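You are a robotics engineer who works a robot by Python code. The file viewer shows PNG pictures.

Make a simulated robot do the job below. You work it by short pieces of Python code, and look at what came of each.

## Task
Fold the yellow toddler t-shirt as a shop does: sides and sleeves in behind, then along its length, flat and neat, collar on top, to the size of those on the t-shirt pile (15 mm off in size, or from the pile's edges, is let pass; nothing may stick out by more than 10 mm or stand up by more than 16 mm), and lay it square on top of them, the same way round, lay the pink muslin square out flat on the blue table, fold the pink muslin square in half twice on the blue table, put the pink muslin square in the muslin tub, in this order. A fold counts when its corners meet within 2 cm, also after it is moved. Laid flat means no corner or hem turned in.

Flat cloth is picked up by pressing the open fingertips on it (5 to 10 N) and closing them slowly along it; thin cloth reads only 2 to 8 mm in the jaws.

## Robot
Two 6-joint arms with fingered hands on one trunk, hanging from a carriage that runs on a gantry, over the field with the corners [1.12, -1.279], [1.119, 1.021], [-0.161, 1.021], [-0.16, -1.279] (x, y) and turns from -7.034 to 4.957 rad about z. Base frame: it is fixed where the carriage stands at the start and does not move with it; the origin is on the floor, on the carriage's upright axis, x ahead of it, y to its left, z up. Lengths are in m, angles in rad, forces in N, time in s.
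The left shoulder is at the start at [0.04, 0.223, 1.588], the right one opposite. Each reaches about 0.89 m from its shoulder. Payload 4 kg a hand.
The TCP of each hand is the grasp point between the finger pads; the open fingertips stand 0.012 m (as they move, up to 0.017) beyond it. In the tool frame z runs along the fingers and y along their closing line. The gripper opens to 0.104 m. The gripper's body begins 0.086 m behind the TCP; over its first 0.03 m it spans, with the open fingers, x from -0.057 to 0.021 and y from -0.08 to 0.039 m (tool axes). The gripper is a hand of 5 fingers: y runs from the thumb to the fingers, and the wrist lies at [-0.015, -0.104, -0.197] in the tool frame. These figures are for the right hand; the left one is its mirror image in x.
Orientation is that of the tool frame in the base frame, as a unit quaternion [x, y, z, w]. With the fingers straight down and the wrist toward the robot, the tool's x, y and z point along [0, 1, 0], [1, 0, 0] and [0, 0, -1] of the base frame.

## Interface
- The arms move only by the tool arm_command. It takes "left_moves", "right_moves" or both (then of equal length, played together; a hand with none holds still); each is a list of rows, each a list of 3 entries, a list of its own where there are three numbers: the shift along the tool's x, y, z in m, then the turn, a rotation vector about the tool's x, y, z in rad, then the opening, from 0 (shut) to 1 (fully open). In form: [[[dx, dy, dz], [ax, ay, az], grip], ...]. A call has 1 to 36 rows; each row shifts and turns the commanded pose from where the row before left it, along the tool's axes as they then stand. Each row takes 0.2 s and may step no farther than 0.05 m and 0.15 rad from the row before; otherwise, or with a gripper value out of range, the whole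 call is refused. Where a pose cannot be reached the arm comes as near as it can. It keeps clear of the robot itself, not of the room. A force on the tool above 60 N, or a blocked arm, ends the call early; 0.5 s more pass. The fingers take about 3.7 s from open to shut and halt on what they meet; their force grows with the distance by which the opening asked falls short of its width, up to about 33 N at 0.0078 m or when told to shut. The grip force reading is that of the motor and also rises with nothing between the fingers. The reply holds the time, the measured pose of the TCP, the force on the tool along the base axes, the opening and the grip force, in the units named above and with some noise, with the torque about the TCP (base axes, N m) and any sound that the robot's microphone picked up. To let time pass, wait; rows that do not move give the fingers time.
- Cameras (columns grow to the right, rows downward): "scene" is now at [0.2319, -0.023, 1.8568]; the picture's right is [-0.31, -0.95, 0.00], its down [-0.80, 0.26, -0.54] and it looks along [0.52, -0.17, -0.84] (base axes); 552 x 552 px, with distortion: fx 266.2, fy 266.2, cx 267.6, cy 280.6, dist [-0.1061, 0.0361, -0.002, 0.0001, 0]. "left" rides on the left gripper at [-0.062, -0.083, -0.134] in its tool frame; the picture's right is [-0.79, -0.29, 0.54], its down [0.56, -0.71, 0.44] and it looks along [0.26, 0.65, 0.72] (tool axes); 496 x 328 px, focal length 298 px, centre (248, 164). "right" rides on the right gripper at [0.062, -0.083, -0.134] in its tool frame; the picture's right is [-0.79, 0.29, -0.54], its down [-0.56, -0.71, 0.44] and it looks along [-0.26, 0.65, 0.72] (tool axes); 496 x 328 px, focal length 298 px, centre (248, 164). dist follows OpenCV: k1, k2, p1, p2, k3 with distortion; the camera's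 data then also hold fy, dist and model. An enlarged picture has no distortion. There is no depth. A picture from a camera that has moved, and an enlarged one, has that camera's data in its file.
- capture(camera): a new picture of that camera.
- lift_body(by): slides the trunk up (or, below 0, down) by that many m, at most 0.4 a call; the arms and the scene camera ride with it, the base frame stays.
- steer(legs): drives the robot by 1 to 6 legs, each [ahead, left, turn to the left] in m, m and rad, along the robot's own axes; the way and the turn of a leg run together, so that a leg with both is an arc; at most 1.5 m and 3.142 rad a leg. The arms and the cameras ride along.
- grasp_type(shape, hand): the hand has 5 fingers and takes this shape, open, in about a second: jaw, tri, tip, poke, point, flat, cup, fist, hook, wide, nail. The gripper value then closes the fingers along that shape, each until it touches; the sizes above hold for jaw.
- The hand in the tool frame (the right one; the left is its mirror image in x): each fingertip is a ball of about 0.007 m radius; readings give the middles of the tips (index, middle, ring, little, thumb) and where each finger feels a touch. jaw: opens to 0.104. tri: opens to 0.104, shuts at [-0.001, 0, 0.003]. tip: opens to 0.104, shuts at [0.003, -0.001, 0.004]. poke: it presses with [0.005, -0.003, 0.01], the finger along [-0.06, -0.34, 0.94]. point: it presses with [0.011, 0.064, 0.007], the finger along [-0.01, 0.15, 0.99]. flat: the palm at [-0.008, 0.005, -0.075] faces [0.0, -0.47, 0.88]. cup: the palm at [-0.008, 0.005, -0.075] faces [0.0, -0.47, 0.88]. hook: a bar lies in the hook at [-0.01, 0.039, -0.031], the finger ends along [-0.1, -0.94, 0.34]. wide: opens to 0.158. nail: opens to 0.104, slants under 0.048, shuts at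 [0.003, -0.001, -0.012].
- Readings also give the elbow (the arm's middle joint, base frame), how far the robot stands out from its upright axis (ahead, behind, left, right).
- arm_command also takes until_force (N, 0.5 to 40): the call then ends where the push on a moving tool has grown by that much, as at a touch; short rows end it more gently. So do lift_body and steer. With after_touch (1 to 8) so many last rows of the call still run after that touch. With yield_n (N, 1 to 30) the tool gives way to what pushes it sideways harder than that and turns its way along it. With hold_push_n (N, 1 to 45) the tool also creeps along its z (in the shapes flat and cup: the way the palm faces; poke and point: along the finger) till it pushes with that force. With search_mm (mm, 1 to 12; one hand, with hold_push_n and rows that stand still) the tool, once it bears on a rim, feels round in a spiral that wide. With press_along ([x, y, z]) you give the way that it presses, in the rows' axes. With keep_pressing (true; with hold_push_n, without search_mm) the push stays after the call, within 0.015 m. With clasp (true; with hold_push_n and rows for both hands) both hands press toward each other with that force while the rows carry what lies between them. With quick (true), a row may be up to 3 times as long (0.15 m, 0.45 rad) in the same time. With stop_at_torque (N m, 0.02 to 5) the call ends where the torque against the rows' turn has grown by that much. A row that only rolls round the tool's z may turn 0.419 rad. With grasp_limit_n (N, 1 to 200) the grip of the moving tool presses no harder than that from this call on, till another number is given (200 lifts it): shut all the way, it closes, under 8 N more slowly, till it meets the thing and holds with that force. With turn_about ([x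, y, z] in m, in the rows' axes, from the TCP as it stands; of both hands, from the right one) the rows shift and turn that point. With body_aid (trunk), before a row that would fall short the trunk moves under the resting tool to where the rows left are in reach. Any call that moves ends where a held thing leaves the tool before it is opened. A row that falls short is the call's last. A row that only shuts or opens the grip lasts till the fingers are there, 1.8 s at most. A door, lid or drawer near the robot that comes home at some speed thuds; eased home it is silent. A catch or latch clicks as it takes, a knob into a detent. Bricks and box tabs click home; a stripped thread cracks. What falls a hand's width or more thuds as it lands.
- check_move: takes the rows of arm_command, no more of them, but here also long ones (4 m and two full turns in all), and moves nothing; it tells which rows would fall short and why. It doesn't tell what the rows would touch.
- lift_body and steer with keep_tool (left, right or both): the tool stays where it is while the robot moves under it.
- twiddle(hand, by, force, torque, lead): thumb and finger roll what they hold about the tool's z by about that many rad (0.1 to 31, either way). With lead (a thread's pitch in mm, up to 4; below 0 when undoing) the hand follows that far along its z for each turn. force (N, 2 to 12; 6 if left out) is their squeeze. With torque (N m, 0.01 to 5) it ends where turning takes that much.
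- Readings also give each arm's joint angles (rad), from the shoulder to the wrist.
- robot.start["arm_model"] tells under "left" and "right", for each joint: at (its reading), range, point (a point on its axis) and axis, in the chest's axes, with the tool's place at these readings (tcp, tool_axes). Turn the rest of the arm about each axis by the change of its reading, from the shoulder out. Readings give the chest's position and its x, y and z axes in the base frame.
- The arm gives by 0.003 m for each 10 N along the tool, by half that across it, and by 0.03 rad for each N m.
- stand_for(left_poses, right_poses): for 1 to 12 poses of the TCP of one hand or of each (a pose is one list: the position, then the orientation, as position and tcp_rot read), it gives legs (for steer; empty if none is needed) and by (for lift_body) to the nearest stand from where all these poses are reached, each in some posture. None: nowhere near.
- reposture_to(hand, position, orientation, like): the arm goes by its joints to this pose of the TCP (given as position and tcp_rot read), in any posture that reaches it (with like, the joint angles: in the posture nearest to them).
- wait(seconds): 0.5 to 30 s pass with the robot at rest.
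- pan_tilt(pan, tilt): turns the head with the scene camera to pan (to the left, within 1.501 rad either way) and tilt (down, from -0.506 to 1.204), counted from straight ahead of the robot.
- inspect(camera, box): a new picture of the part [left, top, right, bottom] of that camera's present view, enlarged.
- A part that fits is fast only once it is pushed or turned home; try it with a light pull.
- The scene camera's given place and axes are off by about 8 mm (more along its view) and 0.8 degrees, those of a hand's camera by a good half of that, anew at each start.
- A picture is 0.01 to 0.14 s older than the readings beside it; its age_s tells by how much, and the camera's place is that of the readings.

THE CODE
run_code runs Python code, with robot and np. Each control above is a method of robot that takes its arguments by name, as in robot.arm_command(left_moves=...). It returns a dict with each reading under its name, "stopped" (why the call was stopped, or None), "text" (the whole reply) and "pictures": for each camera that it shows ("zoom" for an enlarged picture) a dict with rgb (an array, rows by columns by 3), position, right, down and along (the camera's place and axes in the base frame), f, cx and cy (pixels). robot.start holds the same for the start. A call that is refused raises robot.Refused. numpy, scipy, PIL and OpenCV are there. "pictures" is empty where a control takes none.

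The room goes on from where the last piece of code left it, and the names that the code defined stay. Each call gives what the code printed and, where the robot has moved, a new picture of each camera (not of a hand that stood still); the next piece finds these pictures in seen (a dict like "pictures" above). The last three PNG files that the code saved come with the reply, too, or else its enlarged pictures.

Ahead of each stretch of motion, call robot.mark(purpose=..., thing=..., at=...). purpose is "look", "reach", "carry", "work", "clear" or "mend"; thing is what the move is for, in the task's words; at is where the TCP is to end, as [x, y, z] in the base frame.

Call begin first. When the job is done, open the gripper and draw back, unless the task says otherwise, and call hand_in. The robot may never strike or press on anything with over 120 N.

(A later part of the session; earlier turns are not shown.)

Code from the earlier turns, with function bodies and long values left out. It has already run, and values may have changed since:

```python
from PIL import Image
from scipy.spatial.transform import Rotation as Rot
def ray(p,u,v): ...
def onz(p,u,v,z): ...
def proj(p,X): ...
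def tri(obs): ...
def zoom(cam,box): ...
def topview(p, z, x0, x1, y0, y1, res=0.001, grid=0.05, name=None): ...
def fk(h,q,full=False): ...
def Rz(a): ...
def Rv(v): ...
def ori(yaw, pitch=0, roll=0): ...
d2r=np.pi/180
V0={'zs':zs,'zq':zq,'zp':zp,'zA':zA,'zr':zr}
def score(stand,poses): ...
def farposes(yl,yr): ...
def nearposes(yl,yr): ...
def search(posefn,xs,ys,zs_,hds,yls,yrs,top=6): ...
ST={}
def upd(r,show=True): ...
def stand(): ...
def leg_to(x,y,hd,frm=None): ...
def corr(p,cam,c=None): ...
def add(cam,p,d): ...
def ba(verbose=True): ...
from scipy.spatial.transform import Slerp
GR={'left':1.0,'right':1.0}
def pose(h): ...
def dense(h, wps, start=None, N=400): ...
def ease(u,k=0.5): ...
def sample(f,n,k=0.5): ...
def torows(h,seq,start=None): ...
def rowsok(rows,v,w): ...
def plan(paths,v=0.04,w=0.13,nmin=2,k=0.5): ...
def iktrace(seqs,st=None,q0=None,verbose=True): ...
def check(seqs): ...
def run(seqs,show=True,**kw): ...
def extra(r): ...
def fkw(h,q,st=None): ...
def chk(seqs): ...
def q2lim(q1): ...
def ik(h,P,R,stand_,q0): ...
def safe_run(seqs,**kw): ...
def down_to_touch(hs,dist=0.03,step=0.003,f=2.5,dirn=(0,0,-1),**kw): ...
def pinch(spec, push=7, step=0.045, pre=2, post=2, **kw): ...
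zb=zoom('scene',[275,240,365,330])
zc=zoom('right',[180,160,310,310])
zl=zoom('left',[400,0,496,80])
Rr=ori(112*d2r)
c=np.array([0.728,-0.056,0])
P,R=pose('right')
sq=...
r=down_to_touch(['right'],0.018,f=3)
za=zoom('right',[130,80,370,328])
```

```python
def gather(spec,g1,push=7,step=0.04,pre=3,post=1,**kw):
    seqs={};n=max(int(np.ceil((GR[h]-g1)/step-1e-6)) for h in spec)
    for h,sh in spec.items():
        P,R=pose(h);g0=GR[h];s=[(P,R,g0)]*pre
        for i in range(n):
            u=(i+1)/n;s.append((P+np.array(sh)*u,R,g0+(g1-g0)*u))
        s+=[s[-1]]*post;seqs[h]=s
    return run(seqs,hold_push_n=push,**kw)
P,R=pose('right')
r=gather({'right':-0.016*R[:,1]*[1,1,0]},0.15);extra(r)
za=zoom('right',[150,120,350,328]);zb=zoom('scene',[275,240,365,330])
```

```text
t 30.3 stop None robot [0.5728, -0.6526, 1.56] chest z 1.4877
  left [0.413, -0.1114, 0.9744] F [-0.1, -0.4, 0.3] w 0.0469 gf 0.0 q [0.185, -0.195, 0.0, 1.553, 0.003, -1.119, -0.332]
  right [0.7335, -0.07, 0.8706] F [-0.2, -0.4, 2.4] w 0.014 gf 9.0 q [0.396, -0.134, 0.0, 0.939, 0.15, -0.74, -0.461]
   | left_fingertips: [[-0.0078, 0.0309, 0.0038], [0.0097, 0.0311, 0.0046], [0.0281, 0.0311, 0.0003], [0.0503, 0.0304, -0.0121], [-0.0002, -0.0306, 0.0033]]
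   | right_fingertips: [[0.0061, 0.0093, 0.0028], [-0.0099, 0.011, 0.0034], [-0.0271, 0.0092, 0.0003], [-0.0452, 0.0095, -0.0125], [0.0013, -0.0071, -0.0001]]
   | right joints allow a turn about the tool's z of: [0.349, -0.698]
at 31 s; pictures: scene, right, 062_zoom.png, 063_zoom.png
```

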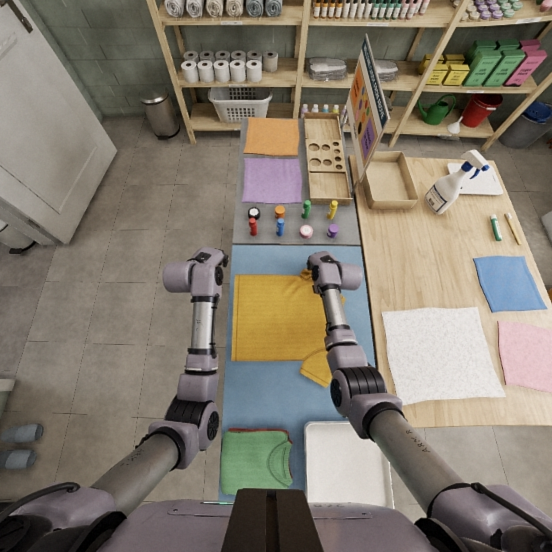

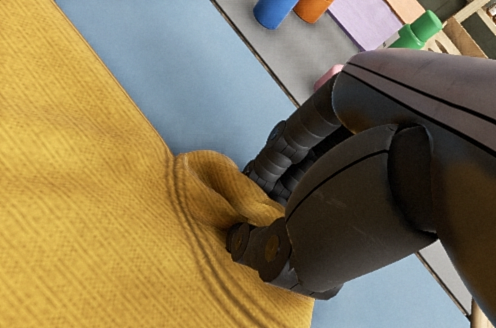

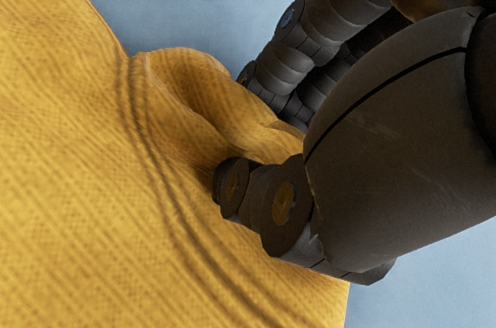

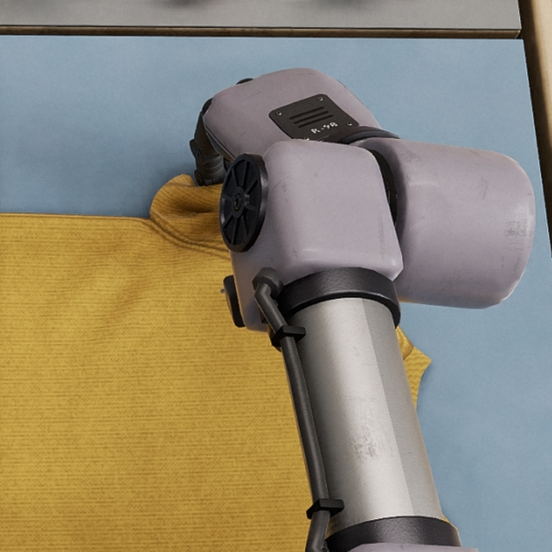

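```python
P,R=pose('right')
r=run({'right':[(P,R,g) for g in (0.11,0.07,0.03,0.0,0.0)]},grasp_limit_n=15);extra(r)
z5=zoom('right',[150,120,350,328])
P,R=pose('right')
sq=plan({'right':[(P+[0,-0.003,0.012],R,0),(P+[0,-0.012,0.032],R,0)]},v=0.008)
r=safe_run(sq);extra(r)
za=zoom('right',[150,120,350,328]);zb=zoom('scene',[215,245,365,395])
```

```text
t 32.1 stop None robot [0.5728, -0.6526, 1.56] chest z 1.4879
  left [0.4132, -0.1113, 0.9745] F [0.1, -0.5, 0.3] w 0.0469 gf 0.1 q [0.185, -0.195, 0.0, 1.553, 0.003, -1.119, -0.332]
  right [0.7338, -0.0695, 0.8718] F [0.0, -0.9, 4.9] w 0.0055 gf 14.8 q [0.394, -0.134, 0.0, 0.944, 0.15, -0.742, -0.461]
   | left_mean force: [-0.14, -0.47, 0.37]
   | left_fingertips: [[-0.0078, 0.0309, 0.0038], [0.0097, 0.0311, 0.0046], [0.0281, 0.0311, 0.0003], [0.0503, 0.0304, -0.0121], [-0.0002, -0.0306, 0.0033]]
   | right_mean force: [-0.4, -0.2, 5.07]
   | right_fingertips: [[0.0062, 0.0092, 0.0036], [-0.0103, 0.0104, 0.004], [-0.0258, 0.005, 0.0012], [-0.0443, 0.0054, -0.0124], [0.0, -0.0081, 0.0021]]
   | right joints allow a turn about the tool's z of: [0.349, -0.698]
t 33.7 stop None robot [0.5728, -0.6526, 1.56] chest z 1.4878
  left [0.413, -0.1116, 0.9744] F [-0.3, -0.6, 0.3] w 0.0469 gf 0.0 q [0.185, -0.195, 0.0, 1.553, 0.003, -1.119, -0.332]
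  right [0.7339, -0.0828, 0.9017] F [0.0, -0.1, -0.2] w 0.0041 gf 15.1 q [0.314, -0.15, 0.0, 1.159, 0.117, -0.878, -0.44]
   | left_fingertips: [[-0.0078, 0.0309, 0.0038], [0.0097, 0.0311, 0.0046], [0.0281, 0.0311, 0.0003], [0.0503, 0.0304, -0.0121], [-0.0002, -0.0306, 0.0033]]
   | right_fingertips: [[0.0062, 0.0092, 0.0036], [-0.0103, 0.0104, 0.004], [-0.026, 0.004, 0.0009], [-0.0433, 0.0042, -0.0117], [0.0, -0.0081, 0.0021]]
   | right joints allow a turn about the tool's z of: [0.175, -1.047]
at 34 s; pictures: scene, right, 066_zoom.png, 069_zoom.png, 070_zoom.png
```

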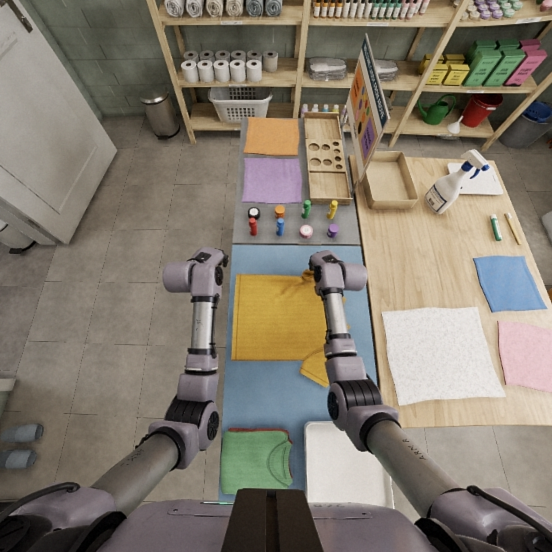

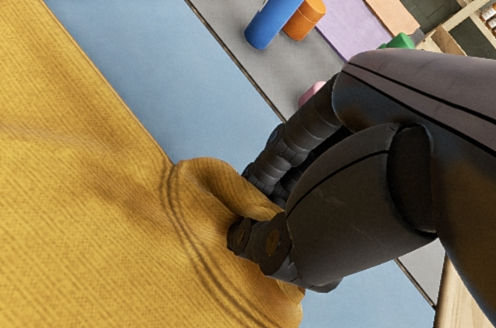

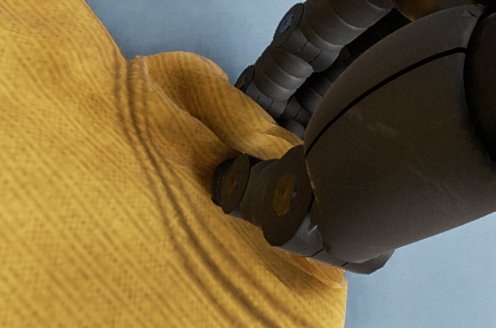

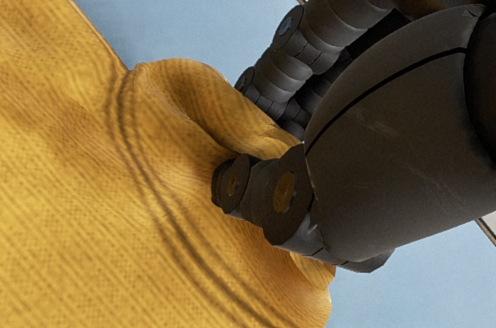

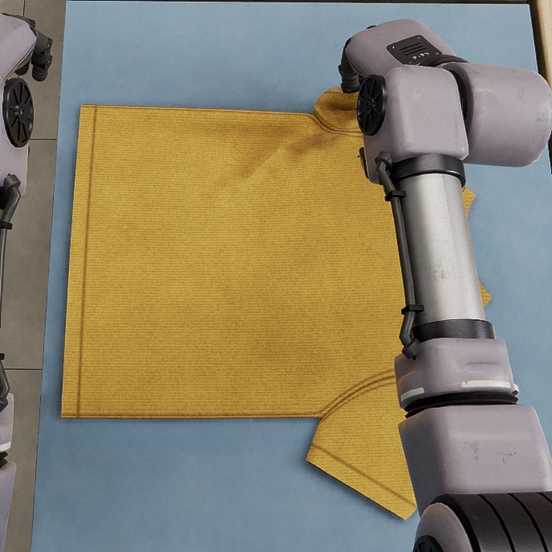

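```python
c=corr(zb,'scene')
for k,uv in dict(hemL=(81,105),hemR=(62,418),pitR=(320,417),slRb=(306,460),slRt=(404,520),colL=(476,196),colR=(493,298),pitL=(314,116)).items(): print(k,onz(c,*uv,0.863))
for uv in [(66,5),(50,250),(33,548)]: print('edge',onz(c,*uv,0.86))
topview(c,0.863,0.40,0.92,-0.52,0.06,res=0.0007,grid=0.05,name='a.png')
Image.fromarray(zoom('scene',[205,280,275,400])['rgb']).save('b.png')
Image.fromarray(V0['t3']['rgb']).save('c.png')
```

```text
hemL [ 0.4555 -0.0713  0.863 ]
hemR [ 0.4551 -0.3726  0.863 ]
pitR [ 0.6845 -0.3689  0.863 ]
slRb [ 0.671  -0.4052  0.863 ]
slRt [ 0.7535 -0.4528  0.863 ]
colL [ 0.8429 -0.1617  0.863 ]
colR [ 0.8493 -0.2607  0.863 ]
pitL [ 0.689  -0.0803  0.863 ]
edge [0.4332 0.0433 0.86  ]
edge [ 0.4339 -0.2195  0.86  ]
edge [ 0.4366 -0.4788  0.86  ]
at 34 s; pictures: a.png, b.png, c.png
```

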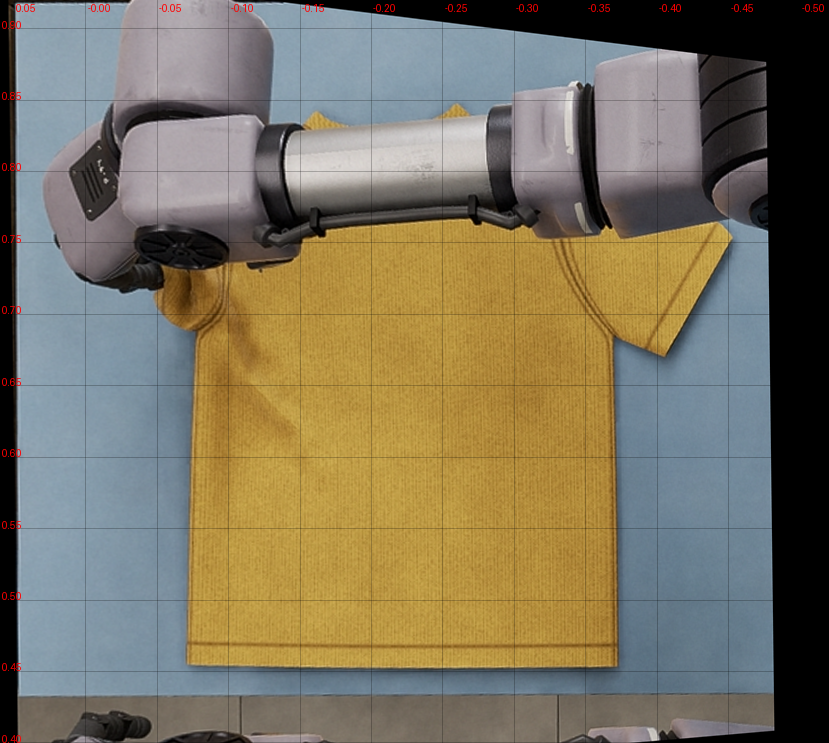

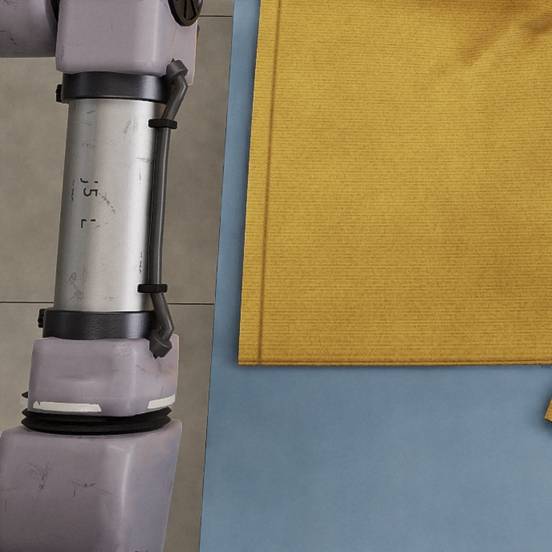

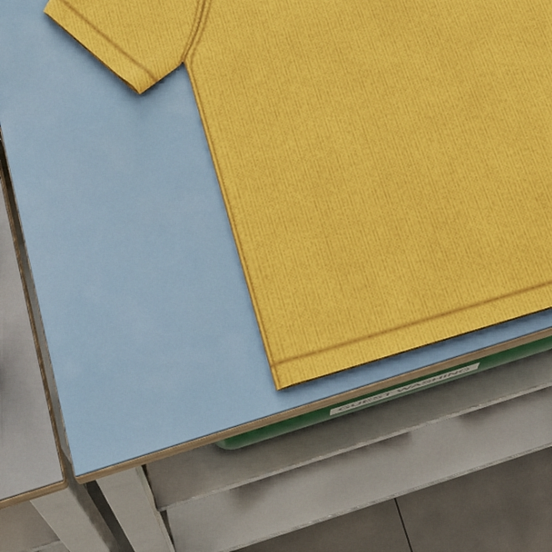

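```python
def Rx(a): return Rv([a,0,0])
def Ry(a): return Rv([0,a,0])
def tracefrom(h,seq,st,q0):
    q=np.array(q0,float);E=[];M=[];Q=[]
    for p,R,*_ in seq:
        q,e,m=ik(h,p,R,st,q);E.append(e);M.append(min(m,abs(q[5])-0.1,q[3]-0.3) if e<1e-3 else -10*e);Q.append(q)
    return np.array(Q),np.array(M)
def interp(a,b,n):
    S=Slerp([0,1],Rot.from_matrix([a[1],b[1]]))
    return [(np.array(a[0])+(np.array(b[0])-np.array(a[0]))*u,S(u).as_matrix(),(b[2] if len(b)>2 else 0)) for u in np.linspace(0,1,n+1)[1:]]
PR,RR=pose('right');PL,RL=pose('left')
def leftseq():
    Rg=ori(0,52*d2r)
    s=interp((PL,RL),([0.45,-0.24,0.84],ori(0,45*d2r)),6)+[([0.39,-0.24,0.84],ori(0,45*d2r),0)]+[([0.415,-0.085,0.86],Rg,0)]
    for a in np.linspace(0,1,7)[1:]:
        s.append((np.array([0.415,-0.137+0.052*np.cos(a*2.8),0.86+0.05*np.sin(a*2.8)]),Rx(a*150*d2r)@Rg,0))
    return s
def rightseq():
    return [(PR,RR,0),(PR+[-0.05,0,0],RR,0),(np.array([0.683,-0.14,0.94]),Rx(20*d2r)@RR,0),(np.array([0.683,-0.2,0.89]),Rx(45*d2r)@RR,0)]
res=[]
for x in [0.36,0.42,0.48]:
  for y in [-0.5,-0.56,-0.62]:
    for hd in [70,80,90]:
      for z in [1.3,1.36,1.42]:
        st=(x,y,hd*d2r,z)
        Q,M=tracefrom('left',leftseq(),st,ST['left_joint angles']);Q2,M2=tracefrom('right',rightseq(),st,ST['right_joint angles'])
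        res.append((round(float(min(M[5:].min(),M2.min())),3),round(float(M[:5].min()),2),round(float(M[5:].min()),2),round(float(M2.min()),2),(x,y,hd,z)))
res.sort(reverse=True)
for r in res[:10]: print(r)
x,y,hd,z=res[0][-1]
print(np.c_[tracefrom('left',leftseq(),(x,y,hd*d2r,z),ST['left_joint angles'])])
print(np.c_[tracefrom('right',rightseq(),(x,y,hd*d2r,z),ST['right_joint angles'])])
```

```text
(-1.341, -0.08, -1.34, -0.33, (0.48, -0.56, 70, 1.3))
(-1.395, -0.35, -1.4, -0.33, (0.48, -0.5, 70, 1.3))
(-1.499, 0.11, -1.5, -0.32, (0.48, -0.62, 70, 1.3))
(-1.5, -0.19, -1.5, -0.17, (0.42, -0.62, 70, 1.3))
(-1.534, -0.3, -1.53, 0.07, (0.36, -0.62, 70, 1.3))
(-1.539, -0.22, -1.54, -0.16, (0.42, -0.56, 70, 1.3))
(-1.585, -0.54, -1.58, 0.05, (0.36, -0.56, 70, 1.3))
(-1.615, -0.44, -1.61, -0.17, (0.42, -0.5, 70, 1.3))
(-1.618, -0.17, -1.62, -0.2, (0.48, -0.62, 80, 1.3))
(-1.627, -0.3, -1.63, 0.07, (0.42, -0.62, 80, 1.3))
[[-0.1567 -0.274   0.      2.4855 -0.0059 -1.5904 -0.2898 -0.0788]
 [-0.3544 -0.0396  0.      2.5093  0.3571 -1.3345 -0.2848  0.004 ]
 [-0.5012  0.2064  0.      2.4589  0.6989 -1.0171 -0.4005  0.0544]
 [-0.5648  0.4002  0.      2.3606  1.1144 -0.7956 -0.716   0.1526]
 [-0.5423  0.5078  0.      2.2103  1.5967 -0.7908 -1.1837  0.303 ]
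 [-0.4638  0.4878  0.      2.0159  1.8793 -1.0149 -1.559   0.4974]
 [-0.5315  0.7281  0.      1.9447  2.1995 -0.9548 -1.7655  0.5686]
 [-0.0272  0.5731  0.      1.5131  2.1521 -1.2527 -1.6447  0.7102]
 [-0.1269  0.6427  0.      1.6812  2.208  -1.1479 -2.0421  0.6544]
 [-0.2407  0.7057  0.      1.8174  2.2694 -1.0493 -2.4955  0.5065]
 [-0.348   0.734   0.      1.8995  2.3149 -0.9884 -2.9937  0.0083]
 [-0.4506  0.7006  0.      2.1564  1.9189 -0.827  -3.002  -0.5035]
 [-0.582   0.6257  0.      2.3552  1.4668 -0.7637 -3.002  -0.9641]
 [-1.1519  1.6865  0.      2.3963  1.0942  0.292  -3.002  -1.3407]]
[[ 0.3292 -0.3874  0.      1.723   0.0338 -1.5603 -0.6956 -0.1723]
 [ 0.3249 -0.4014  0.      1.7028  0.1214 -1.5745 -0.683  -0.2923]
 [ 0.0025 -0.4014  0.      2.1608  0.3505 -1.4487 -0.8908 -0.3288]
 [-0.4526 -0.3514  0.      2.2355  0.8597 -0.8696 -1.4533 -0.1691]]
at 34 s; pictures: none, as the robot has not moved
```

```python
def Rhem(phi,p=62,yaw=0): return Rx(phi*d2r)@ori(yaw*d2r,p*d2r)   # phi=0 palm down, -180 palm up
def leftseq():
    s=interp((PL,RL),([0.52,-0.22,0.872],ori(15*d2r)),4)+[([0.468,-0.22,0.872],ori(15*d2r),0)]
    s+=interp(s[-1],([0.38,-0.15,0.93],Rhem(-60)),3);s+=interp(s[-1],([0.37,-0.085,0.85],Rhem(-180)),4)
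    for a in np.linspace(0,1,7):
        s.append((np.array([0.415,-0.137+0.052*np.cos(a*2.8),0.86+0.05*np.sin(a*2.8)]),Rhem(-180+a*170),0))
    return s
res=[]
for x in [0.42,0.46,0.5]:
  for y in [-0.56,-0.62,-0.68]:
    for hd in [70,80,90]:
      for z in [1.3,1.35,1.4]:
        st=(x,y,hd*d2r,z)
        Q,M=tracefrom('left',leftseq(),st,ST['left_joint angles']);Q2,M2=tracefrom('right',rightseq(),st,ST['right_joint angles'])
        res.append((round(float(min(M[3:].min(),M2.min())),3),round(float(M[:5].min()),2),round(float(M[5:].min()),2),round(float(M2.min()),2),(x,y,hd,z)))
res.sort(reverse=True)
for r in res[:10]: print(r)
x,y,hd,z=res[0][-1]
print(np.c_[tracefrom('left',leftseq(),(x,y,hd*d2r,z),ST['left_joint angles'])])
print(np.c_[tracefrom('right',rightseq(),(x,y,hd*d2r,z),ST['right_joint angles'])])
```

```text
(-0.111, -0.19, 0.46, -0.11, (0.46, -0.62, 70, 1.35))
(-0.134, -0.19, -0.1, -0.12, (0.5, -0.62, 80, 1.35))
(-0.138, -0.2, 0.38, -0.14, (0.42, -0.68, 70, 1.3))
(-0.138, -0.21, -0.14, -0.09, (0.42, -0.62, 70, 1.4))
(-0.14, -0.17, -0.14, -0.13, (0.5, -0.68, 80, 1.3))
(-0.157, -0.13, 0.4, -0.16, (0.46, -0.68, 70, 1.3))
(-0.174, -0.09, -0.17, -0.08, (0.46, -0.68, 70, 1.35))
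(-0.176, -0.17, -0.18, -0.14, (0.46, -0.62, 70, 1.4))
(-0.189, -0.19, -0.14, -0.11, (0.42, -0.68, 70, 1.35))
(-0.193, -0.16, 0.35, -0.19, (0.46, -0.56, 70, 1.4))
[[ 0.0125 -0.3171  0.      2.1318 -0.132  -1.5082 -0.3486 -0.121 ]
 [-0.0359 -0.3534  0.      2.1119 -0.0184 -1.5078 -0.5835 -0.1576]
 [-0.0639 -0.3878  0.      2.0635  0.0731 -1.5308 -0.8161 -0.1921]
 [-0.0691 -0.4014  0.      1.9855  0.1654 -1.5739 -1.0315 -0.0367]
 [-0.1237 -0.247   0.      2.0828  0.2993 -1.6015 -0.9717 -0.0517]
 [-0.1248  0.2744  0.      2.0126  1.099  -1.337  -0.5625  0.4697]
 [-0.103   0.5398  0.      1.7435  1.7963 -1.1169 -0.6327  0.7353]
 [-0.0328  0.5787  0.      1.3816  2.3187 -1.2146 -0.7524  0.5436]
 [ 0.0309  0.5325  0.      1.253   2.206  -1.239  -0.2563  0.6564]
 [ 0.0981  0.4951  0.      1.1234  2.0899 -1.2909  0.2338  0.6916]
 [ 0.1799  0.4646  0.      0.9741  1.9849 -1.3778  0.7062  0.6293]
 [ 0.3027  0.4373  0.      0.7559  1.892  -1.5027  1.1371  0.4559]
 [ 0.2463  0.3812  0.      0.9409  1.852  -1.4115  1.249   0.5847]
 [ 0.188   0.4046  0.      1.071   1.9088 -1.3163  0.8244  0.6016]
 [ 0.1219  0.4309  0.      1.1918  1.9947 -1.2386  0.3702  0.6276]
 [ 0.0575  0.4552  0.      1.2846  2.0994 -1.1971 -0.1226  0.6514]
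 [ 0.0032  0.4704  0.      1.3389  2.1988 -1.2063 -0.645   0.6636]
 [-0.0328  0.4712  0.      1.3516  2.2615 -1.2663 -1.1765  0.6008]
 [-0.044   0.4568  0.      1.3241  2.268  -1.3599 -1.7031  0.5943]]
[[ 0.4723 -0.2891  0.      1.3546  0.1308 -1.3246 -0.6704 -0.0388]
 [ 0.433  -0.4014  0.      1.3655  0.0206 -1.2996 -0.6619 -0.0133]
 [ 0.1052 -0.4014  0.      1.8689  0.259  -1.2235 -0.9104 -0.1114]
 [-0.2576 -0.2409  0.      1.9462  0.9424 -0.7244 -1.4751 -0.0487]]
at 34 s; pictures: none, as the robot has not moved
```

```python
def leftseq():
    s=interp((PL,RL),([0.495,-0.2,0.872],ori(5*d2r,20*d2r)),4)+[([0.445,-0.2,0.872],ori(5*d2r,20*d2r),0)]
    s+=interp(s[-1],([0.38,-0.15,0.93],Rhem(-60)),3);s+=interp(s[-1],([0.37,-0.085,0.85],Rhem(-180)),4)
    for a in np.linspace(0,1,7):
        s.append((np.array([0.415,-0.137+0.052*np.cos(a*2.8),0.86+0.05*np.sin(a*2.8)]),Rhem(-180+a*170),0))
    return s
def rightseq():
    return [(PR,RR,0),(PR+[-0.05,0,0],Ry(5*d2r)@RR,0),(np.array([0.683,-0.14,0.94]),Rx(20*d2r)@Ry(10*d2r)@RR,0),(np.array([0.683,-0.2,0.89]),Rx(45*d2r)@Ry(10*d2r)@RR,0)]
res=[]
for x in [0.38,0.42,0.46,0.5]:
  for y in [-0.5,-0.56,-0.62]:
    for hd in [75,82,90]:
      for z in [1.33,1.37,1.41]:
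        st=(x,y,hd*d2r,z)
        Q,M=tracefrom('left',leftseq(),st,ST['left_joint angles']);Q2,M2=tracefrom('right',rightseq(),st,ST['right_joint angles'])
        res.append((round(float(min(M[3:].min(),M2.min())),3),round(float(M[:5].min()),2),round(float(M[5:].min()),2),round(float(M2.min()),2),(x,y,hd,z)))
res.sort(reverse=True)
for r in res[:10]: print(r)
x,y,hd,z=res[0][-1]
print(np.c_[tracefrom('left',leftseq(),(x,y,hd*d2r,z),ST['left_joint angles'])])
print(np.c_[tracefrom('right',rightseq(),(x,y,hd*d2r,z),ST['right_joint angles'])])
```

```text
(-0.038, -0.45, 0.32, 0.04, (0.5, -0.5, 90, 1.33))
(-0.041, -0.5, 0.31, 0.05, (0.42, -0.5, 75, 1.37))
(-0.044, -0.17, -0.04, 0.06, (0.42, -0.62, 75, 1.37))
(-0.047, -0.15, 0.4, 0.05, (0.42, -0.62, 75, 1.33))
(-0.052, -0.15, -0.03, -0.05, (0.5, -0.62, 82, 1.33))
(-0.058, -0.16, 0.27, 0.07, (0.46, -0.62, 82, 1.33))
(-0.06, -0.11, -0.06, -0.06, (0.46, -0.56, 75, 1.41))
(-0.061, -0.15, 0.49, -0.06, (0.46, -0.62, 75, 1.33))
(-0.062, -0.2, 0.44, -0.06, (0.46, -0.5, 75, 1.41))
(-0.07, -0.18, 0.28, -0.07, (0.5, -0.5, 82, 1.41))
[[-0.143  -0.4014  0.      2.3323  0.272  -1.6886 -0.6811 -0.4475]
 [-0.2212 -0.4014  0.      2.3016  0.4345 -1.68   -0.9276 -0.2839]
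 [-0.251  -0.4014  0.      2.2315  0.5569 -1.7305 -1.1681 -0.139 ]
 [-0.2405 -0.4014  0.      2.1238  0.6424 -1.8235 -1.4029 -0.0375]
 [-0.2469 -0.1866  0.      2.1755  0.8364 -1.7775 -1.2884  0.0061]
 [-0.155   0.1276  0.      2.0262  1.3397 -1.6019 -0.8922  0.3228]
 [-0.0941  0.2905  0.      1.8273  1.718  -1.4774 -0.6931  0.486 ]
 [-0.0671  0.3638  0.      1.6451  2.0128 -1.4083 -0.5287  0.5595]
 [-0.0211  0.325   0.      1.5341  1.9045 -1.4256 -0.0564  0.5209]
 [ 0.0268  0.294   0.      1.4278  1.7988 -1.4682  0.4155  0.4901]
 [ 0.0826  0.2695  0.      1.3174  1.7107 -1.5378  0.8831  0.4659]
 [ 0.154   0.2498  0.      1.1874  1.6496 -1.6283  1.3407  0.3788]
 [ 0.1157  0.1663  0.      1.3015  1.576  -1.5909  1.4157  0.3629]
 [ 0.0821  0.1805  0.      1.3931  1.6178 -1.5154  0.985   0.3769]
 [ 0.035   0.2014  0.      1.4864  1.6913 -1.4524  0.5382  0.3976]
 [-0.0175  0.2261  0.      1.5627  1.7872 -1.4157  0.0627  0.422 ]
 [-0.0664  0.2487  0.      1.6083  1.8865 -1.4193 -0.4427  0.4444]
 [-0.1027  0.2616  0.      1.6167  1.9614 -1.4691 -0.9674  0.4571]
 [-0.1185  0.2601  0.      1.5889  1.9877 -1.5546 -1.4989  0.4525]]
[[-0.1002  0.0175  0.      2.1889  0.244  -1.4815 -0.3268  0.213 ]
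 [-0.0937 -0.1471  0.      2.1811  0.1893 -1.4918 -0.3773  0.0484]
 [-0.477  -0.0752  0.      2.4706  0.4156 -1.0727 -0.4975  0.0427]
 [-0.8411  0.252   0.      2.3061  1.6445 -0.2049 -1.6588  0.1049]]
at 34 s; pictures: none, as the robot has not moved
```

```python
Rd=ori(0,45*d2r)
def leftseq():
    s=interp((PL,RL),([0.40,-0.17,0.93],ori(20*d2r,35*d2r)),3)+[([0.451,-0.22,0.829],Rd,0),([0.40,-0.22,0.829],Rd,0)]
    s+=interp(s[-1],([0.35,-0.18,0.87],Rhem(-60)),3);s+=interp(s[-1],([0.37,-0.085,0.85],Rhem(-180)),4)
    for a in np.linspace(0,1,7):
        s.append((np.array([0.415,-0.137+0.052*np.cos(a*2.8),0.86+0.05*np.sin(a*2.8)]),Rhem(-180+a*170),0))
    return s
res=[]
for x in [0.38,0.41,0.44,0.47]:
  for y in [-0.54,-0.58,-0.62]:
    for hd in [75,82,90]:
      for z in [1.32,1.35,1.38]:
        st=(x,y,hd*d2r,z)
        Q,M=tracefrom('left',leftseq(),st,ST['left_joint angles']);Q2,M2=tracefrom('right',rightseq(),st,ST['right_joint angles'])
        res.append((round(float(min(M[2:].min(),M2.min())),3),round(float(M[2:5].min()),2),round(float(M[5:].min()),2),round(float(M2.min()),2),(x,y,hd,z)))
res.sort(reverse=True)
for r in res[:10]: print(r)
x,y,hd,z=res[0][-1]
print(np.c_[tracefrom('left',leftseq(),(x,y,hd*d2r,z),ST['left_joint angles'])])
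print(np.c_[tracefrom('right',rightseq(),(x,y,hd*d2r,z),ST['right_joint angles'])])
```

```text
(0.186, 0.2, 0.31, 0.19, (0.47, -0.58, 90, 1.32))
(0.186, 0.19, 0.33, 0.21, (0.41, -0.62, 82, 1.32))
(0.173, 0.17, 0.31, 0.21, (0.41, -0.58, 82, 1.35))
(0.167, 0.17, 0.31, 0.21, (0.41, -0.58, 82, 1.32))
(0.163, 0.23, 0.38, 0.16, (0.38, -0.62, 75, 1.32))
(0.162, 0.23, 0.38, 0.16, (0.38, -0.62, 75, 1.35))
(0.161, 0.16, 0.33, 0.16, (0.38, -0.54, 75, 1.38))
(0.16, 0.16, 0.29, 0.23, (0.41, -0.54, 82, 1.38))
(0.154, 0.21, 0.35, 0.15, (0.38, -0.58, 75, 1.38))
(0.152, 0.21, 0.35, 0.15, (0.38, -0.58, 75, 1.35))
[[ 0.0482 -0.4014  0.      2.1677  0.249  -1.5979 -0.6339 -0.2535]
 [-0.0632 -0.2566  0.      2.2144  0.6102 -1.5191 -0.8091 -0.0609]
 [-0.089   0.0572  0.      2.1106  1.1787 -1.385  -1.0166  0.2528]
 [-0.0213  0.0015  0.      1.6291  1.4329 -1.5758 -1.5342  0.1974]
 [-0.0187  0.1433  0.      1.6144  1.5745 -1.568  -1.5457  0.3392]
 [ 0.0592  0.198   0.      1.475   1.7164 -1.5692 -1.2569  0.3943]
 [ 0.1169  0.2386  0.      1.3455  1.8338 -1.5605 -0.9747  0.4352]
 [ 0.1477  0.2721  0.      1.2518  1.929  -1.5331 -0.6816  0.4689]
 [ 0.214   0.2374  0.      1.1521  1.8187 -1.5123 -0.1936  0.4364]
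 [ 0.2789  0.207   0.      1.0599  1.7057 -1.5213  0.2995  0.4151]
 [ 0.3514  0.1807  0.      0.9602  1.6075 -1.5636  0.7903  0.3989]
 [ 0.4478  0.158   0.      0.8207  1.5364 -1.6313  1.2621  0.3758]
 [ 0.3894  0.0838  0.      0.9684  1.4864 -1.5848  1.3547  0.3073]
 [ 0.3409  0.0922  0.      1.0958  1.5257 -1.5206  0.9444  0.3089]
 [ 0.2817  0.1053  0.      1.2228  1.5921 -1.4701  0.5197  0.3137]
 [ 0.2204  0.1219  0.      1.3278  1.6787 -1.4432  0.067   0.3217]
 [ 0.1654  0.1386  0.      1.3966  1.7709 -1.4509 -0.4174  0.3355]
 [ 0.1248  0.1504  0.      1.4214  1.8452 -1.4985 -0.9278  0.347 ]
 [ 0.1063  0.1527  0.      1.4011  1.8775 -1.5785 -1.4551  0.3492]]
[[ 0.1267  0.1307  0.      1.9574  0.3471 -1.4654 -0.2903  0.3274]
 [ 0.1287  0.0059  0.      1.9622  0.3078 -1.474  -0.292   0.2026]
 [-0.2304  0.118   0.      2.303   0.467  -1.0868 -0.3194  0.2103]
 [-0.6158  0.2318  0.      2.2275  1.144  -0.2857 -1.1242  0.1857]]
at 34 s; pictures: none, as the robot has not moved
```

```python
x,y,hd,z=stand()
def W(p): return Rz(hd)@np.array(p)+[x,y,z]
for zz in [-0.55,-0.48,-0.42,-0.36,-0.30]:
    R=Rz(hd)@ori(-100*d2r,62*d2r)
    seq=interp((PL,RL),(W([0.25,0.15,-0.52]),R,0.1),6)
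    seq+=[(W([0.02,0.16,zz]),R,0.1)]+[(W([0.02,yy,zz]),R,0.1) for yy in (0.12,0.08,0.04,0.0)]
    Q,M=tracefrom('left',seq,stand(),ST['left_joint angles'])
    print(zz,M[6:].round(2),chk({'left':seq})[0][:170])
```

```text
-0.55 [0.16 0.18 0.2  0.21 0.16] every row is in reach
-0.48 [0.31 0.31 0.3  0.26 0.16] every row is in reach
-0.42 [0.28 0.29 0.29 0.3  0.17] every row is in reach
-0.36 [0.15 0.18 0.18 0.15 0.13] every row is in reach
-0.3 [-0.01  0.07 -0.01 -0.1  -0.14] left hand would fall short: row 10, 11 (row 10: joint 3 at its end (1 is at the shoulder); short by 0.041 m and 0.0 rad; another posture of the arm reaches the last pose;
at 34 s; pictures: scene
```

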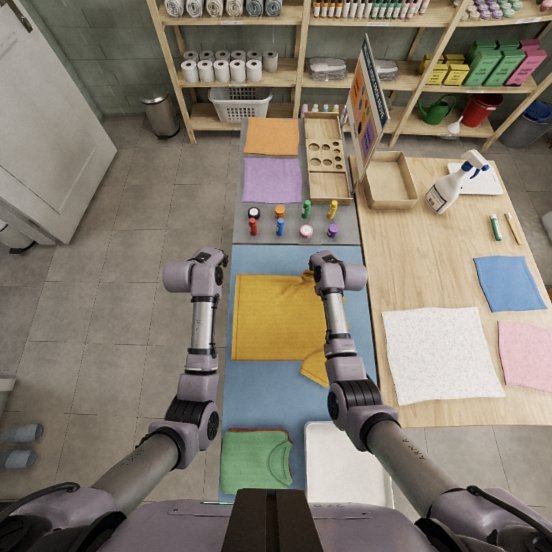

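```python
robot.mark(purpose='reach',thing='hem of the yellow t-shirt',at=[0.451,-0.22,0.83])
r=upd(robot.steer(legs=[leg_to(0.42,-0.585,84*d2r)],keep_tool='right'));extra(r)
r=upd(robot.lift_body(by=1.35-stand()[3],keep_tool='right'));extra(r)
```

```text
t 37.8 stop None robot [0.4227, -0.5856, 1.468] chest z 1.4878
  left [0.3131, -0.0326, 0.9744] F [-0.3, -0.4, 0.6] w 0.0469 gf 0.0 q [0.185, -0.195, 0.0, 1.553, 0.003, -1.119, -0.332]
  right [0.7353, -0.0832, 0.9014] F [-0.1, -0.2, 0.0] w 0.0041 gf 15.1 q [0.211, 0.091, 0.0, 1.333, 0.443, -0.997, -0.616]
   | left_fingertips: [[-0.0078, 0.0309, 0.0038], [0.0097, 0.0311, 0.0046], [0.0281, 0.0311, 0.0003], [0.0503, 0.0304, -0.0121], [-0.0002, -0.0306, 0.0033]]
   | right_fingertips: [[0.0062, 0.0092, 0.0036], [-0.0103, 0.0104, 0.004], [-0.026, 0.004, 0.0009], [-0.0433, 0.0042, -0.0117], [0.0, -0.0081, 0.0021]]
t 40.3 stop None robot [0.4227, -0.5855, 1.468] chest z 1.3503
  left [0.3131, -0.0326, 0.8369] F [-0.1, -0.2, 0.2] w 0.0469 gf 0.0 q [0.185, -0.195, 0.0, 1.553, 0.003, -1.119, -0.332]
  right [0.7353, -0.0835, 0.9021] F [-0.1, 0.0, -0.1] w 0.0041 gf 15.1 q [0.215, 0.124, 0.0, 1.756, 0.407, -1.388, -0.429]
   | left_fingertips: [[-0.0078, 0.0309, 0.0038], [0.0097, 0.0311, 0.0046], [0.0281, 0.0311, 0.0003], [0.0503, 0.0304, -0.0121], [-0.0002, -0.0306, 0.0033]]
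   | right_fingertips: [[0.0062, 0.0092, 0.0036], [-0.0103, 0.0104, 0.004], [-0.026, 0.004, 0.0009], [-0.0433, 0.0042, -0.0117], [0.0, -0.0081, 0.0021]]
at 40 s; pictures: scene, left
```

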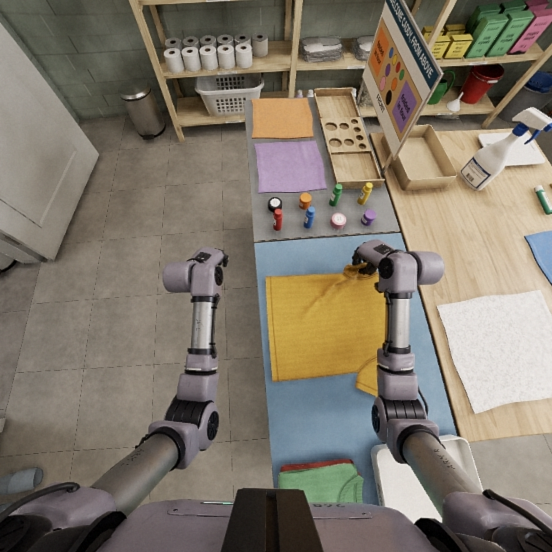

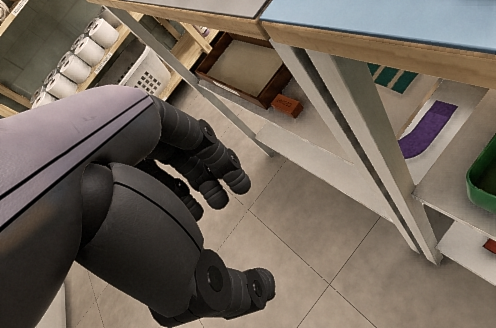

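```python
print({k:ST[k] for k in ('time_s','left_position','right_position','right_gripper_width','robot x, y, heading','chest position')},GR)
zb=zoom('scene',[250,235,420,405]);c=corr(zb,'scene')
topview(c,0.863,0.38,0.92,-0.52,0.06,res=0.0007,grid=0.05,name='a.png')
Rd=ori(0,45*d2r)
def tcp_for_tip(tip,R,off): return np.array(tip)-R@np.array(off)
pd0=tcp_for_tip([0.494,-0.235,0.870],Rd,[0,0.058,0.003])
print(pd0)
sq=plan({'left':[(np.array([0.345,-0.14,0.89]),ori(30*d2r,30*d2r),0.8),(pd0+[-0.03,0.01,0.045],Rd,1.0),(pd0+[0,0,0.012],Rd,1.0)]},v=0.035)
iktrace(sq);print(chk(sq))
for p,R,g in sq['left']:
    w=0.007+0.052*g
    print(p.round(3),'fing',(p+R@[0,w,0.004]).round(3),'thumb',(p+R@[0,-w,0.002]).round(3),round(g,2))
```

```text
{'time_s': 40.3, 'left_position': [0.3131, -0.0326, 0.8369], 'right_position': [0.7353, -0.0835, 0.9021], 'right_gripper_width': 0.0041, 'robot x, y, heading': [0.4227, -0.5855, 1.468], 'chest position': [0.4221, -0.5856, 1.3503]} {'left': 0.44, 'right': 0.0}
[ 0.4509 -0.235   0.8311]
left n 16 maxerr 0.0000 at 3 margin 0.02 at 0 maxdq 0.17 min|q6| 1.10 min elbow 1.55 end [-0.1  -0.03  0.    1.65  1.4  -1.47 -1.57]
['every row is in reach']
[ 0.313 -0.04   0.844] fing [ 0.327 -0.012  0.841] thumb [ 0.3   -0.068  0.84 ] 0.47
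[ 0.314 -0.049  0.852] fing [ 0.33 -0.02  0.85] thumb [ 0.298 -0.078  0.847] 0.5
[ 0.316 -0.06   0.86 ] fing [ 0.335 -0.031  0.861] thumb [ 0.298 -0.089  0.853] 0.54
[ 0.319 -0.073  0.869] fing [ 0.342 -0.044  0.873] thumb [ 0.298 -0.102  0.859] 0.58
[ 0.324 -0.088  0.877] fing [ 0.35  -0.058  0.884] thumb [ 0.299 -0.116  0.864] 0.63
[ 0.329 -0.103  0.883] fing [ 0.36  -0.075  0.894] thumb [ 0.301 -0.13   0.867] 0.68
[ 0.336 -0.119  0.888] fing [ 0.37  -0.094  0.903] thumb [ 0.304 -0.144  0.867] 0.73
[ 0.343 -0.136  0.89 ] fing [ 0.381 -0.113  0.91 ] thumb [ 0.308 -0.158  0.865] 0.79
[ 0.353 -0.155  0.89 ] fing [ 0.393 -0.135  0.913] thumb [ 0.315 -0.172  0.861] 0.83
[ 0.367 -0.175  0.888] fing [ 0.409 -0.16   0.915] thumb [ 0.327 -0.189  0.856] 0.87
[ 0.383 -0.194  0.886] fing [ 0.427 -0.184  0.916] thumb [ 0.343 -0.204  0.85 ] 0.91
[ 0.4   -0.21   0.882] fing [ 0.444 -0.204  0.916] thumb [ 0.359 -0.216  0.843] 0.95
[ 0.415 -0.222  0.878] fing [ 0.46  -0.22   0.916] thumb [ 0.374 -0.223  0.836] 0.99
[ 0.428 -0.228  0.871] fing [ 0.473 -0.228  0.91 ] thumb [ 0.388 -0.228  0.828] 1.0
[ 0.441 -0.233  0.856] fing [ 0.485 -0.233  0.895] thumb [ 0.401 -0.233  0.813] 1.0
[ 0.451 -0.235  0.843] fing [ 0.495 -0.235  0.882] thumb [ 0.411 -0.235  0.8  ] 1.0
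at 40 s; pictures: scene, a.png
```

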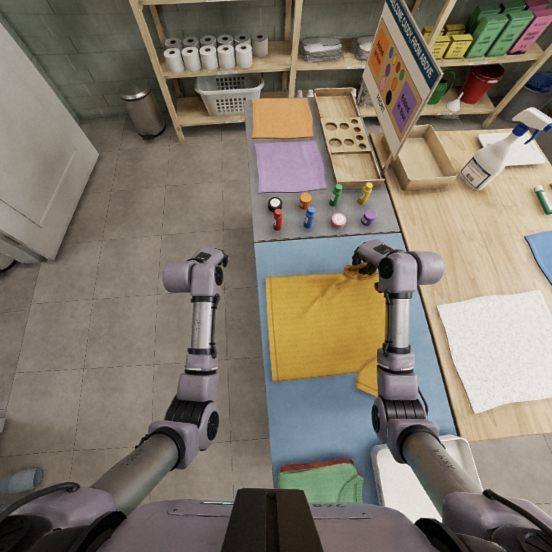

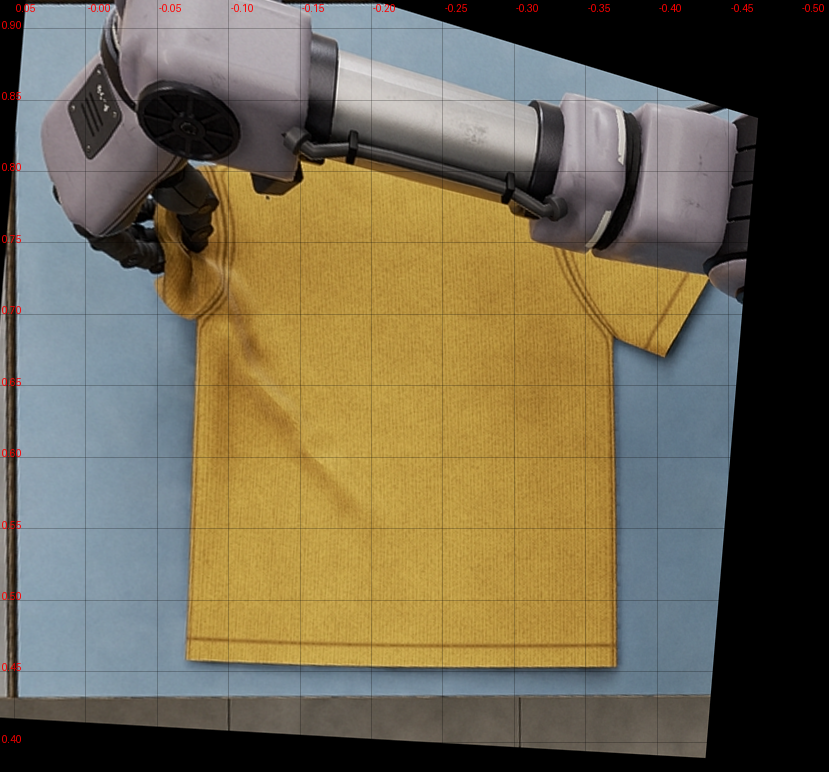

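```python
robot.mark(purpose='reach',thing='hem of the yellow t-shirt',at=[float(v) for v in pd0])
safe_run(sq)
r=down_to_touch(['left'],0.021,f=3.0);extra(r)
assert r['stopped']
robot.mark(purpose='work',thing='yellow t-shirt, hem slid over the table edge',at=[float(pd0[0]-0.05),float(pd0[1]),float(pd0[2])])
PL,RL=pose('left');PR,RR=pose('right')
sq=plan({'left':[(PL+[-0.012,0,-0.0012],RL,1.0),(PL+[-0.051,0,-0.0012],RL,1.0)],'right':[(PR+[-0.012,0,-0.002],RR,0),(PR+[-0.051,0,-0.008],Ry(4*d2r)@RR,0)]},v=0.008)
r=safe_run(sq);extra(r)
def look(box=(235,235,405,405),z=0.863,ext=(0.35,0.90,-0.52,0.06),res=0.0007,name='a.png',grid=0.05):
    global zb,c
    zb=zoom('scene',box);c=corr(zb,'scene');topview(c,z,*ext,res=res,grid=grid,name=name);return c
look();
```

```text
t 43.9 stop None robot [0.4227, -0.5855, 1.468] chest z 1.3506
  left [0.4508, -0.2348, 0.8431] F [0.4, -0.3, 0.8] w 0.0984 gf 0.1 q [-0.094, -0.031, 0.0, 1.651, 1.401, -1.47, -1.569]
  right [0.735, -0.0834, 0.9015] F [-0.1, -0.1, 0.0] w 0.0041 gf 15.1 q [0.215, 0.124, 0.0, 1.754, 0.407, -1.384, -0.431]
t 45.8 stop stopped in row 7 (left hand): the force on the tool changed by as much as was asked; the commanded pose now lies on the row's line, as far along as the tool got robot [0.4227, -0.5855, 1.468] chest z 1.3506
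  left [0.4508, -0.2345, 0.8284] F [0.0, -0.2, 2.5] w 0.0989 gf 0.0 q [-0.08, -0.028, 0.0, 1.587, 1.412, -1.461, -1.618]
  right [0.7351, -0.0834, 0.9015] F [-0.1, -0.2, 0.0] w 0.0041 gf 15.3 q [0.215, 0.124, 0.0, 1.754, 0.407, -1.384, -0.431]
   | left_fingertips: [[-0.0108, 0.0593, 0.0027], [0.01, 0.0602, 0.0038], [0.0306, 0.0602, -0.0001], [0.0534, 0.0535, -0.0171], [-0.0002, -0.0613, 0.0018]]
   | right_fingertips: [[0.0062, 0.0092, 0.0036], [-0.0103, 0.0104, 0.004], [-0.026, 0.004, 0.0009], [-0.0433, 0.0042, -0.0117], [0.0, -0.0081, 0.0021]]
   | left joints allow a turn about the tool's z of: [0.873, -0.873]
   | stopped in row 7 (left hand): the force on the tool changed by as much as was asked; the commanded pose now lies on the row's line, as far along as the tool got
t 48.0 stop None robot [0.4227, -0.5855, 1.468] chest z 1.3506
  left [0.4006, -0.2348, 0.8288] F [0.0, -0.7, 3.7] w 0.0984 gf 0.0 q [-0.094, 0.11, 0.0, 1.593, 1.553, -1.457, -1.625]
  right [0.6848, -0.0834, 0.8936] F [0.3, -0.2, 0.0] w 0.0041 gf 15.3 q [0.195, 0.01, 0.0, 1.759, 0.358, -1.374, -0.428]
   | left_fingertips: [[-0.0111, 0.0581, 0.0029], [0.0096, 0.059, 0.0041], [0.0311, 0.0596, 0.0013], [0.0534, 0.0535, -0.0171], [-0.0002, -0.0613, 0.0018]]
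   | right_fingertips: [[0.0062, 0.0092, 0.0036], [-0.0103, 0.0104, 0.004], [-0.026, 0.004, 0.0009], [-0.0433, 0.0042, -0.0117], [0.0, -0.0081, 0.0021]]
   | left joints allow a turn about the tool's z of: [0.873, -1.222]
   | right joints allow a turn about the tool's z of: [0.524, -1.396]
at 48 s; pictures: scene, right, left, a.png
```

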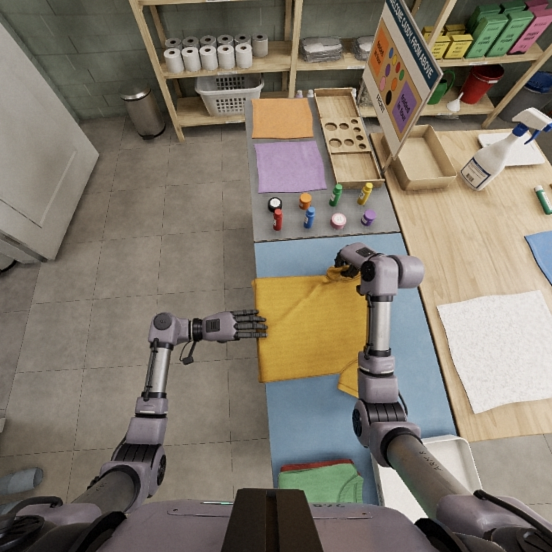

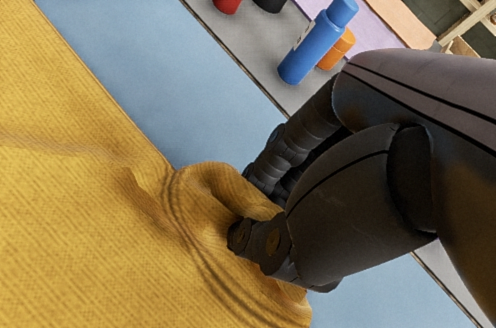

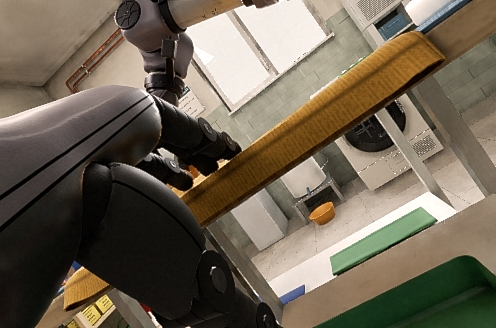

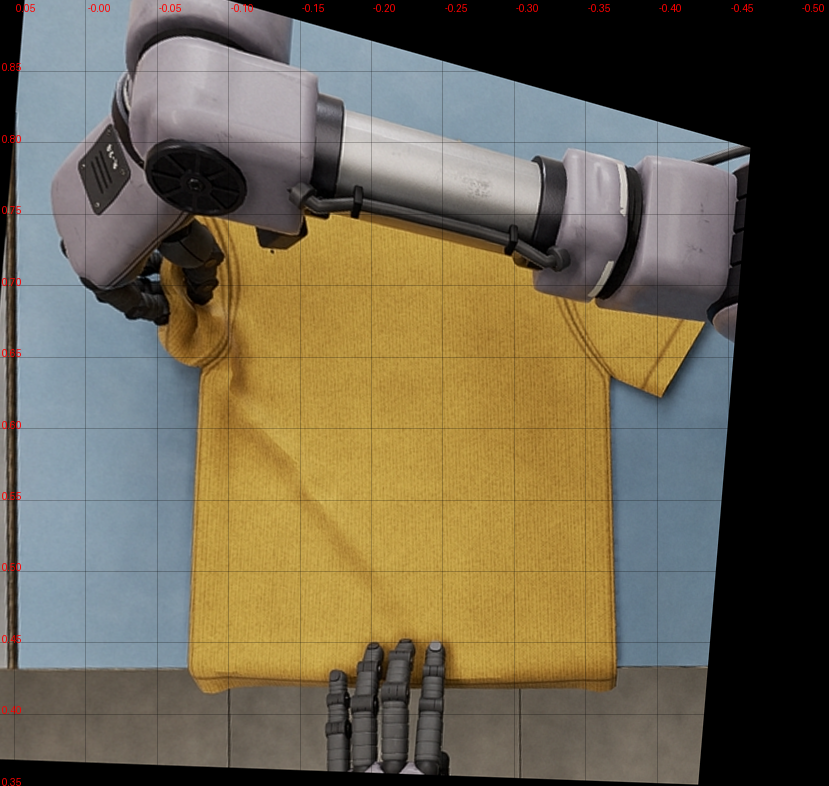

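```python
zl1=zoom('left',[350,0,496,110]);zl2=zoom('left',[30,240,150,328]);zs1=zoom('scene',[225,265,350,395])
```

```text
at 49 s; pictures: 092_zoom.png, 093_zoom.png, 094_zoom.png
```

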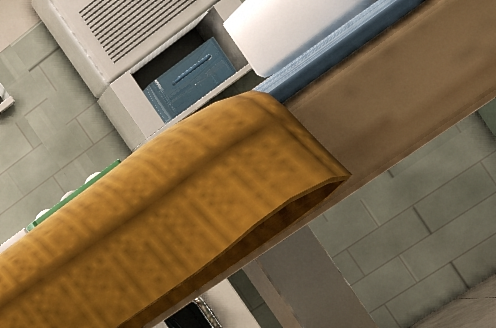

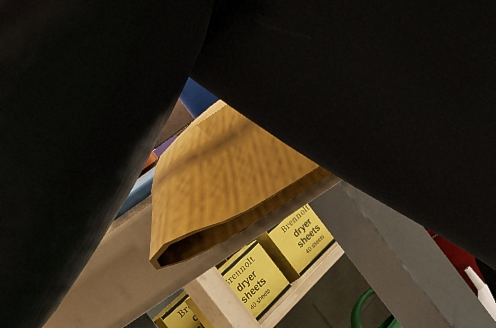

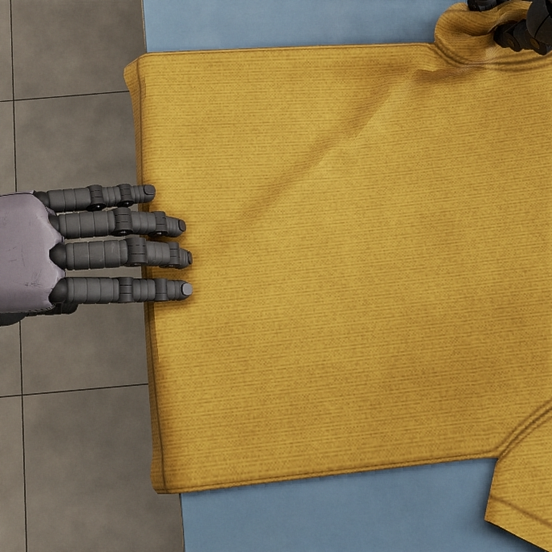

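```python
print(tri([(corr(zl1,'left'),348,177),(corr(zs1,'scene'),156,492)]))
print(tri([(corr(zl2,'left'),157,267),(corr(zs1,'scene'),124,70)]))
def onx(p,u,v,x):
    o,d=ray(p,u,v); return o+d*(x-o[0])/d[0]
cl=corr(zl1,'left')
for uv in [(420,8),(290,100),(496,95),(330,212)]: print(uv,onx(cl,*uv,0.4335))
cs=corr(zs1,'scene')
for uv in [(145,25),(183,520)]: print(onz(cs,*uv,0.86))
for uv in [(145,54),(180,492),(434,43),(497,458)]: print(onz(cs,*uv,0.863))
```

```text
(array([ 0.4186, -0.3689,  0.8421]), [np.float64(0.0011160723000097996), np.float64(0.0011160723000097894)])
(array([ 0.4152, -0.0771,  0.8452]), [np.float64(5.5584182281614514e-05), np.float64(5.5584182281707796e-05)])
(420, 8) [ 0.4335 -0.3968  0.8576]
(290, 100) [ 0.4335 -0.373   0.8576]
(496, 95) [ 0.4335 -0.399   0.8376]
(330, 212) [ 0.4335 -0.3683  0.8367]
[ 0.4332 -0.0486  0.86  ]
[ 0.4344 -0.3877  0.86  ]
[ 0.4317 -0.0728  0.863 ]
[ 0.4339 -0.3712  0.863 ]
[ 0.6429 -0.0813  0.863 ]
[ 0.6368 -0.3676  0.863 ]
at 49 s; pictures: none, as the robot has not moved
```

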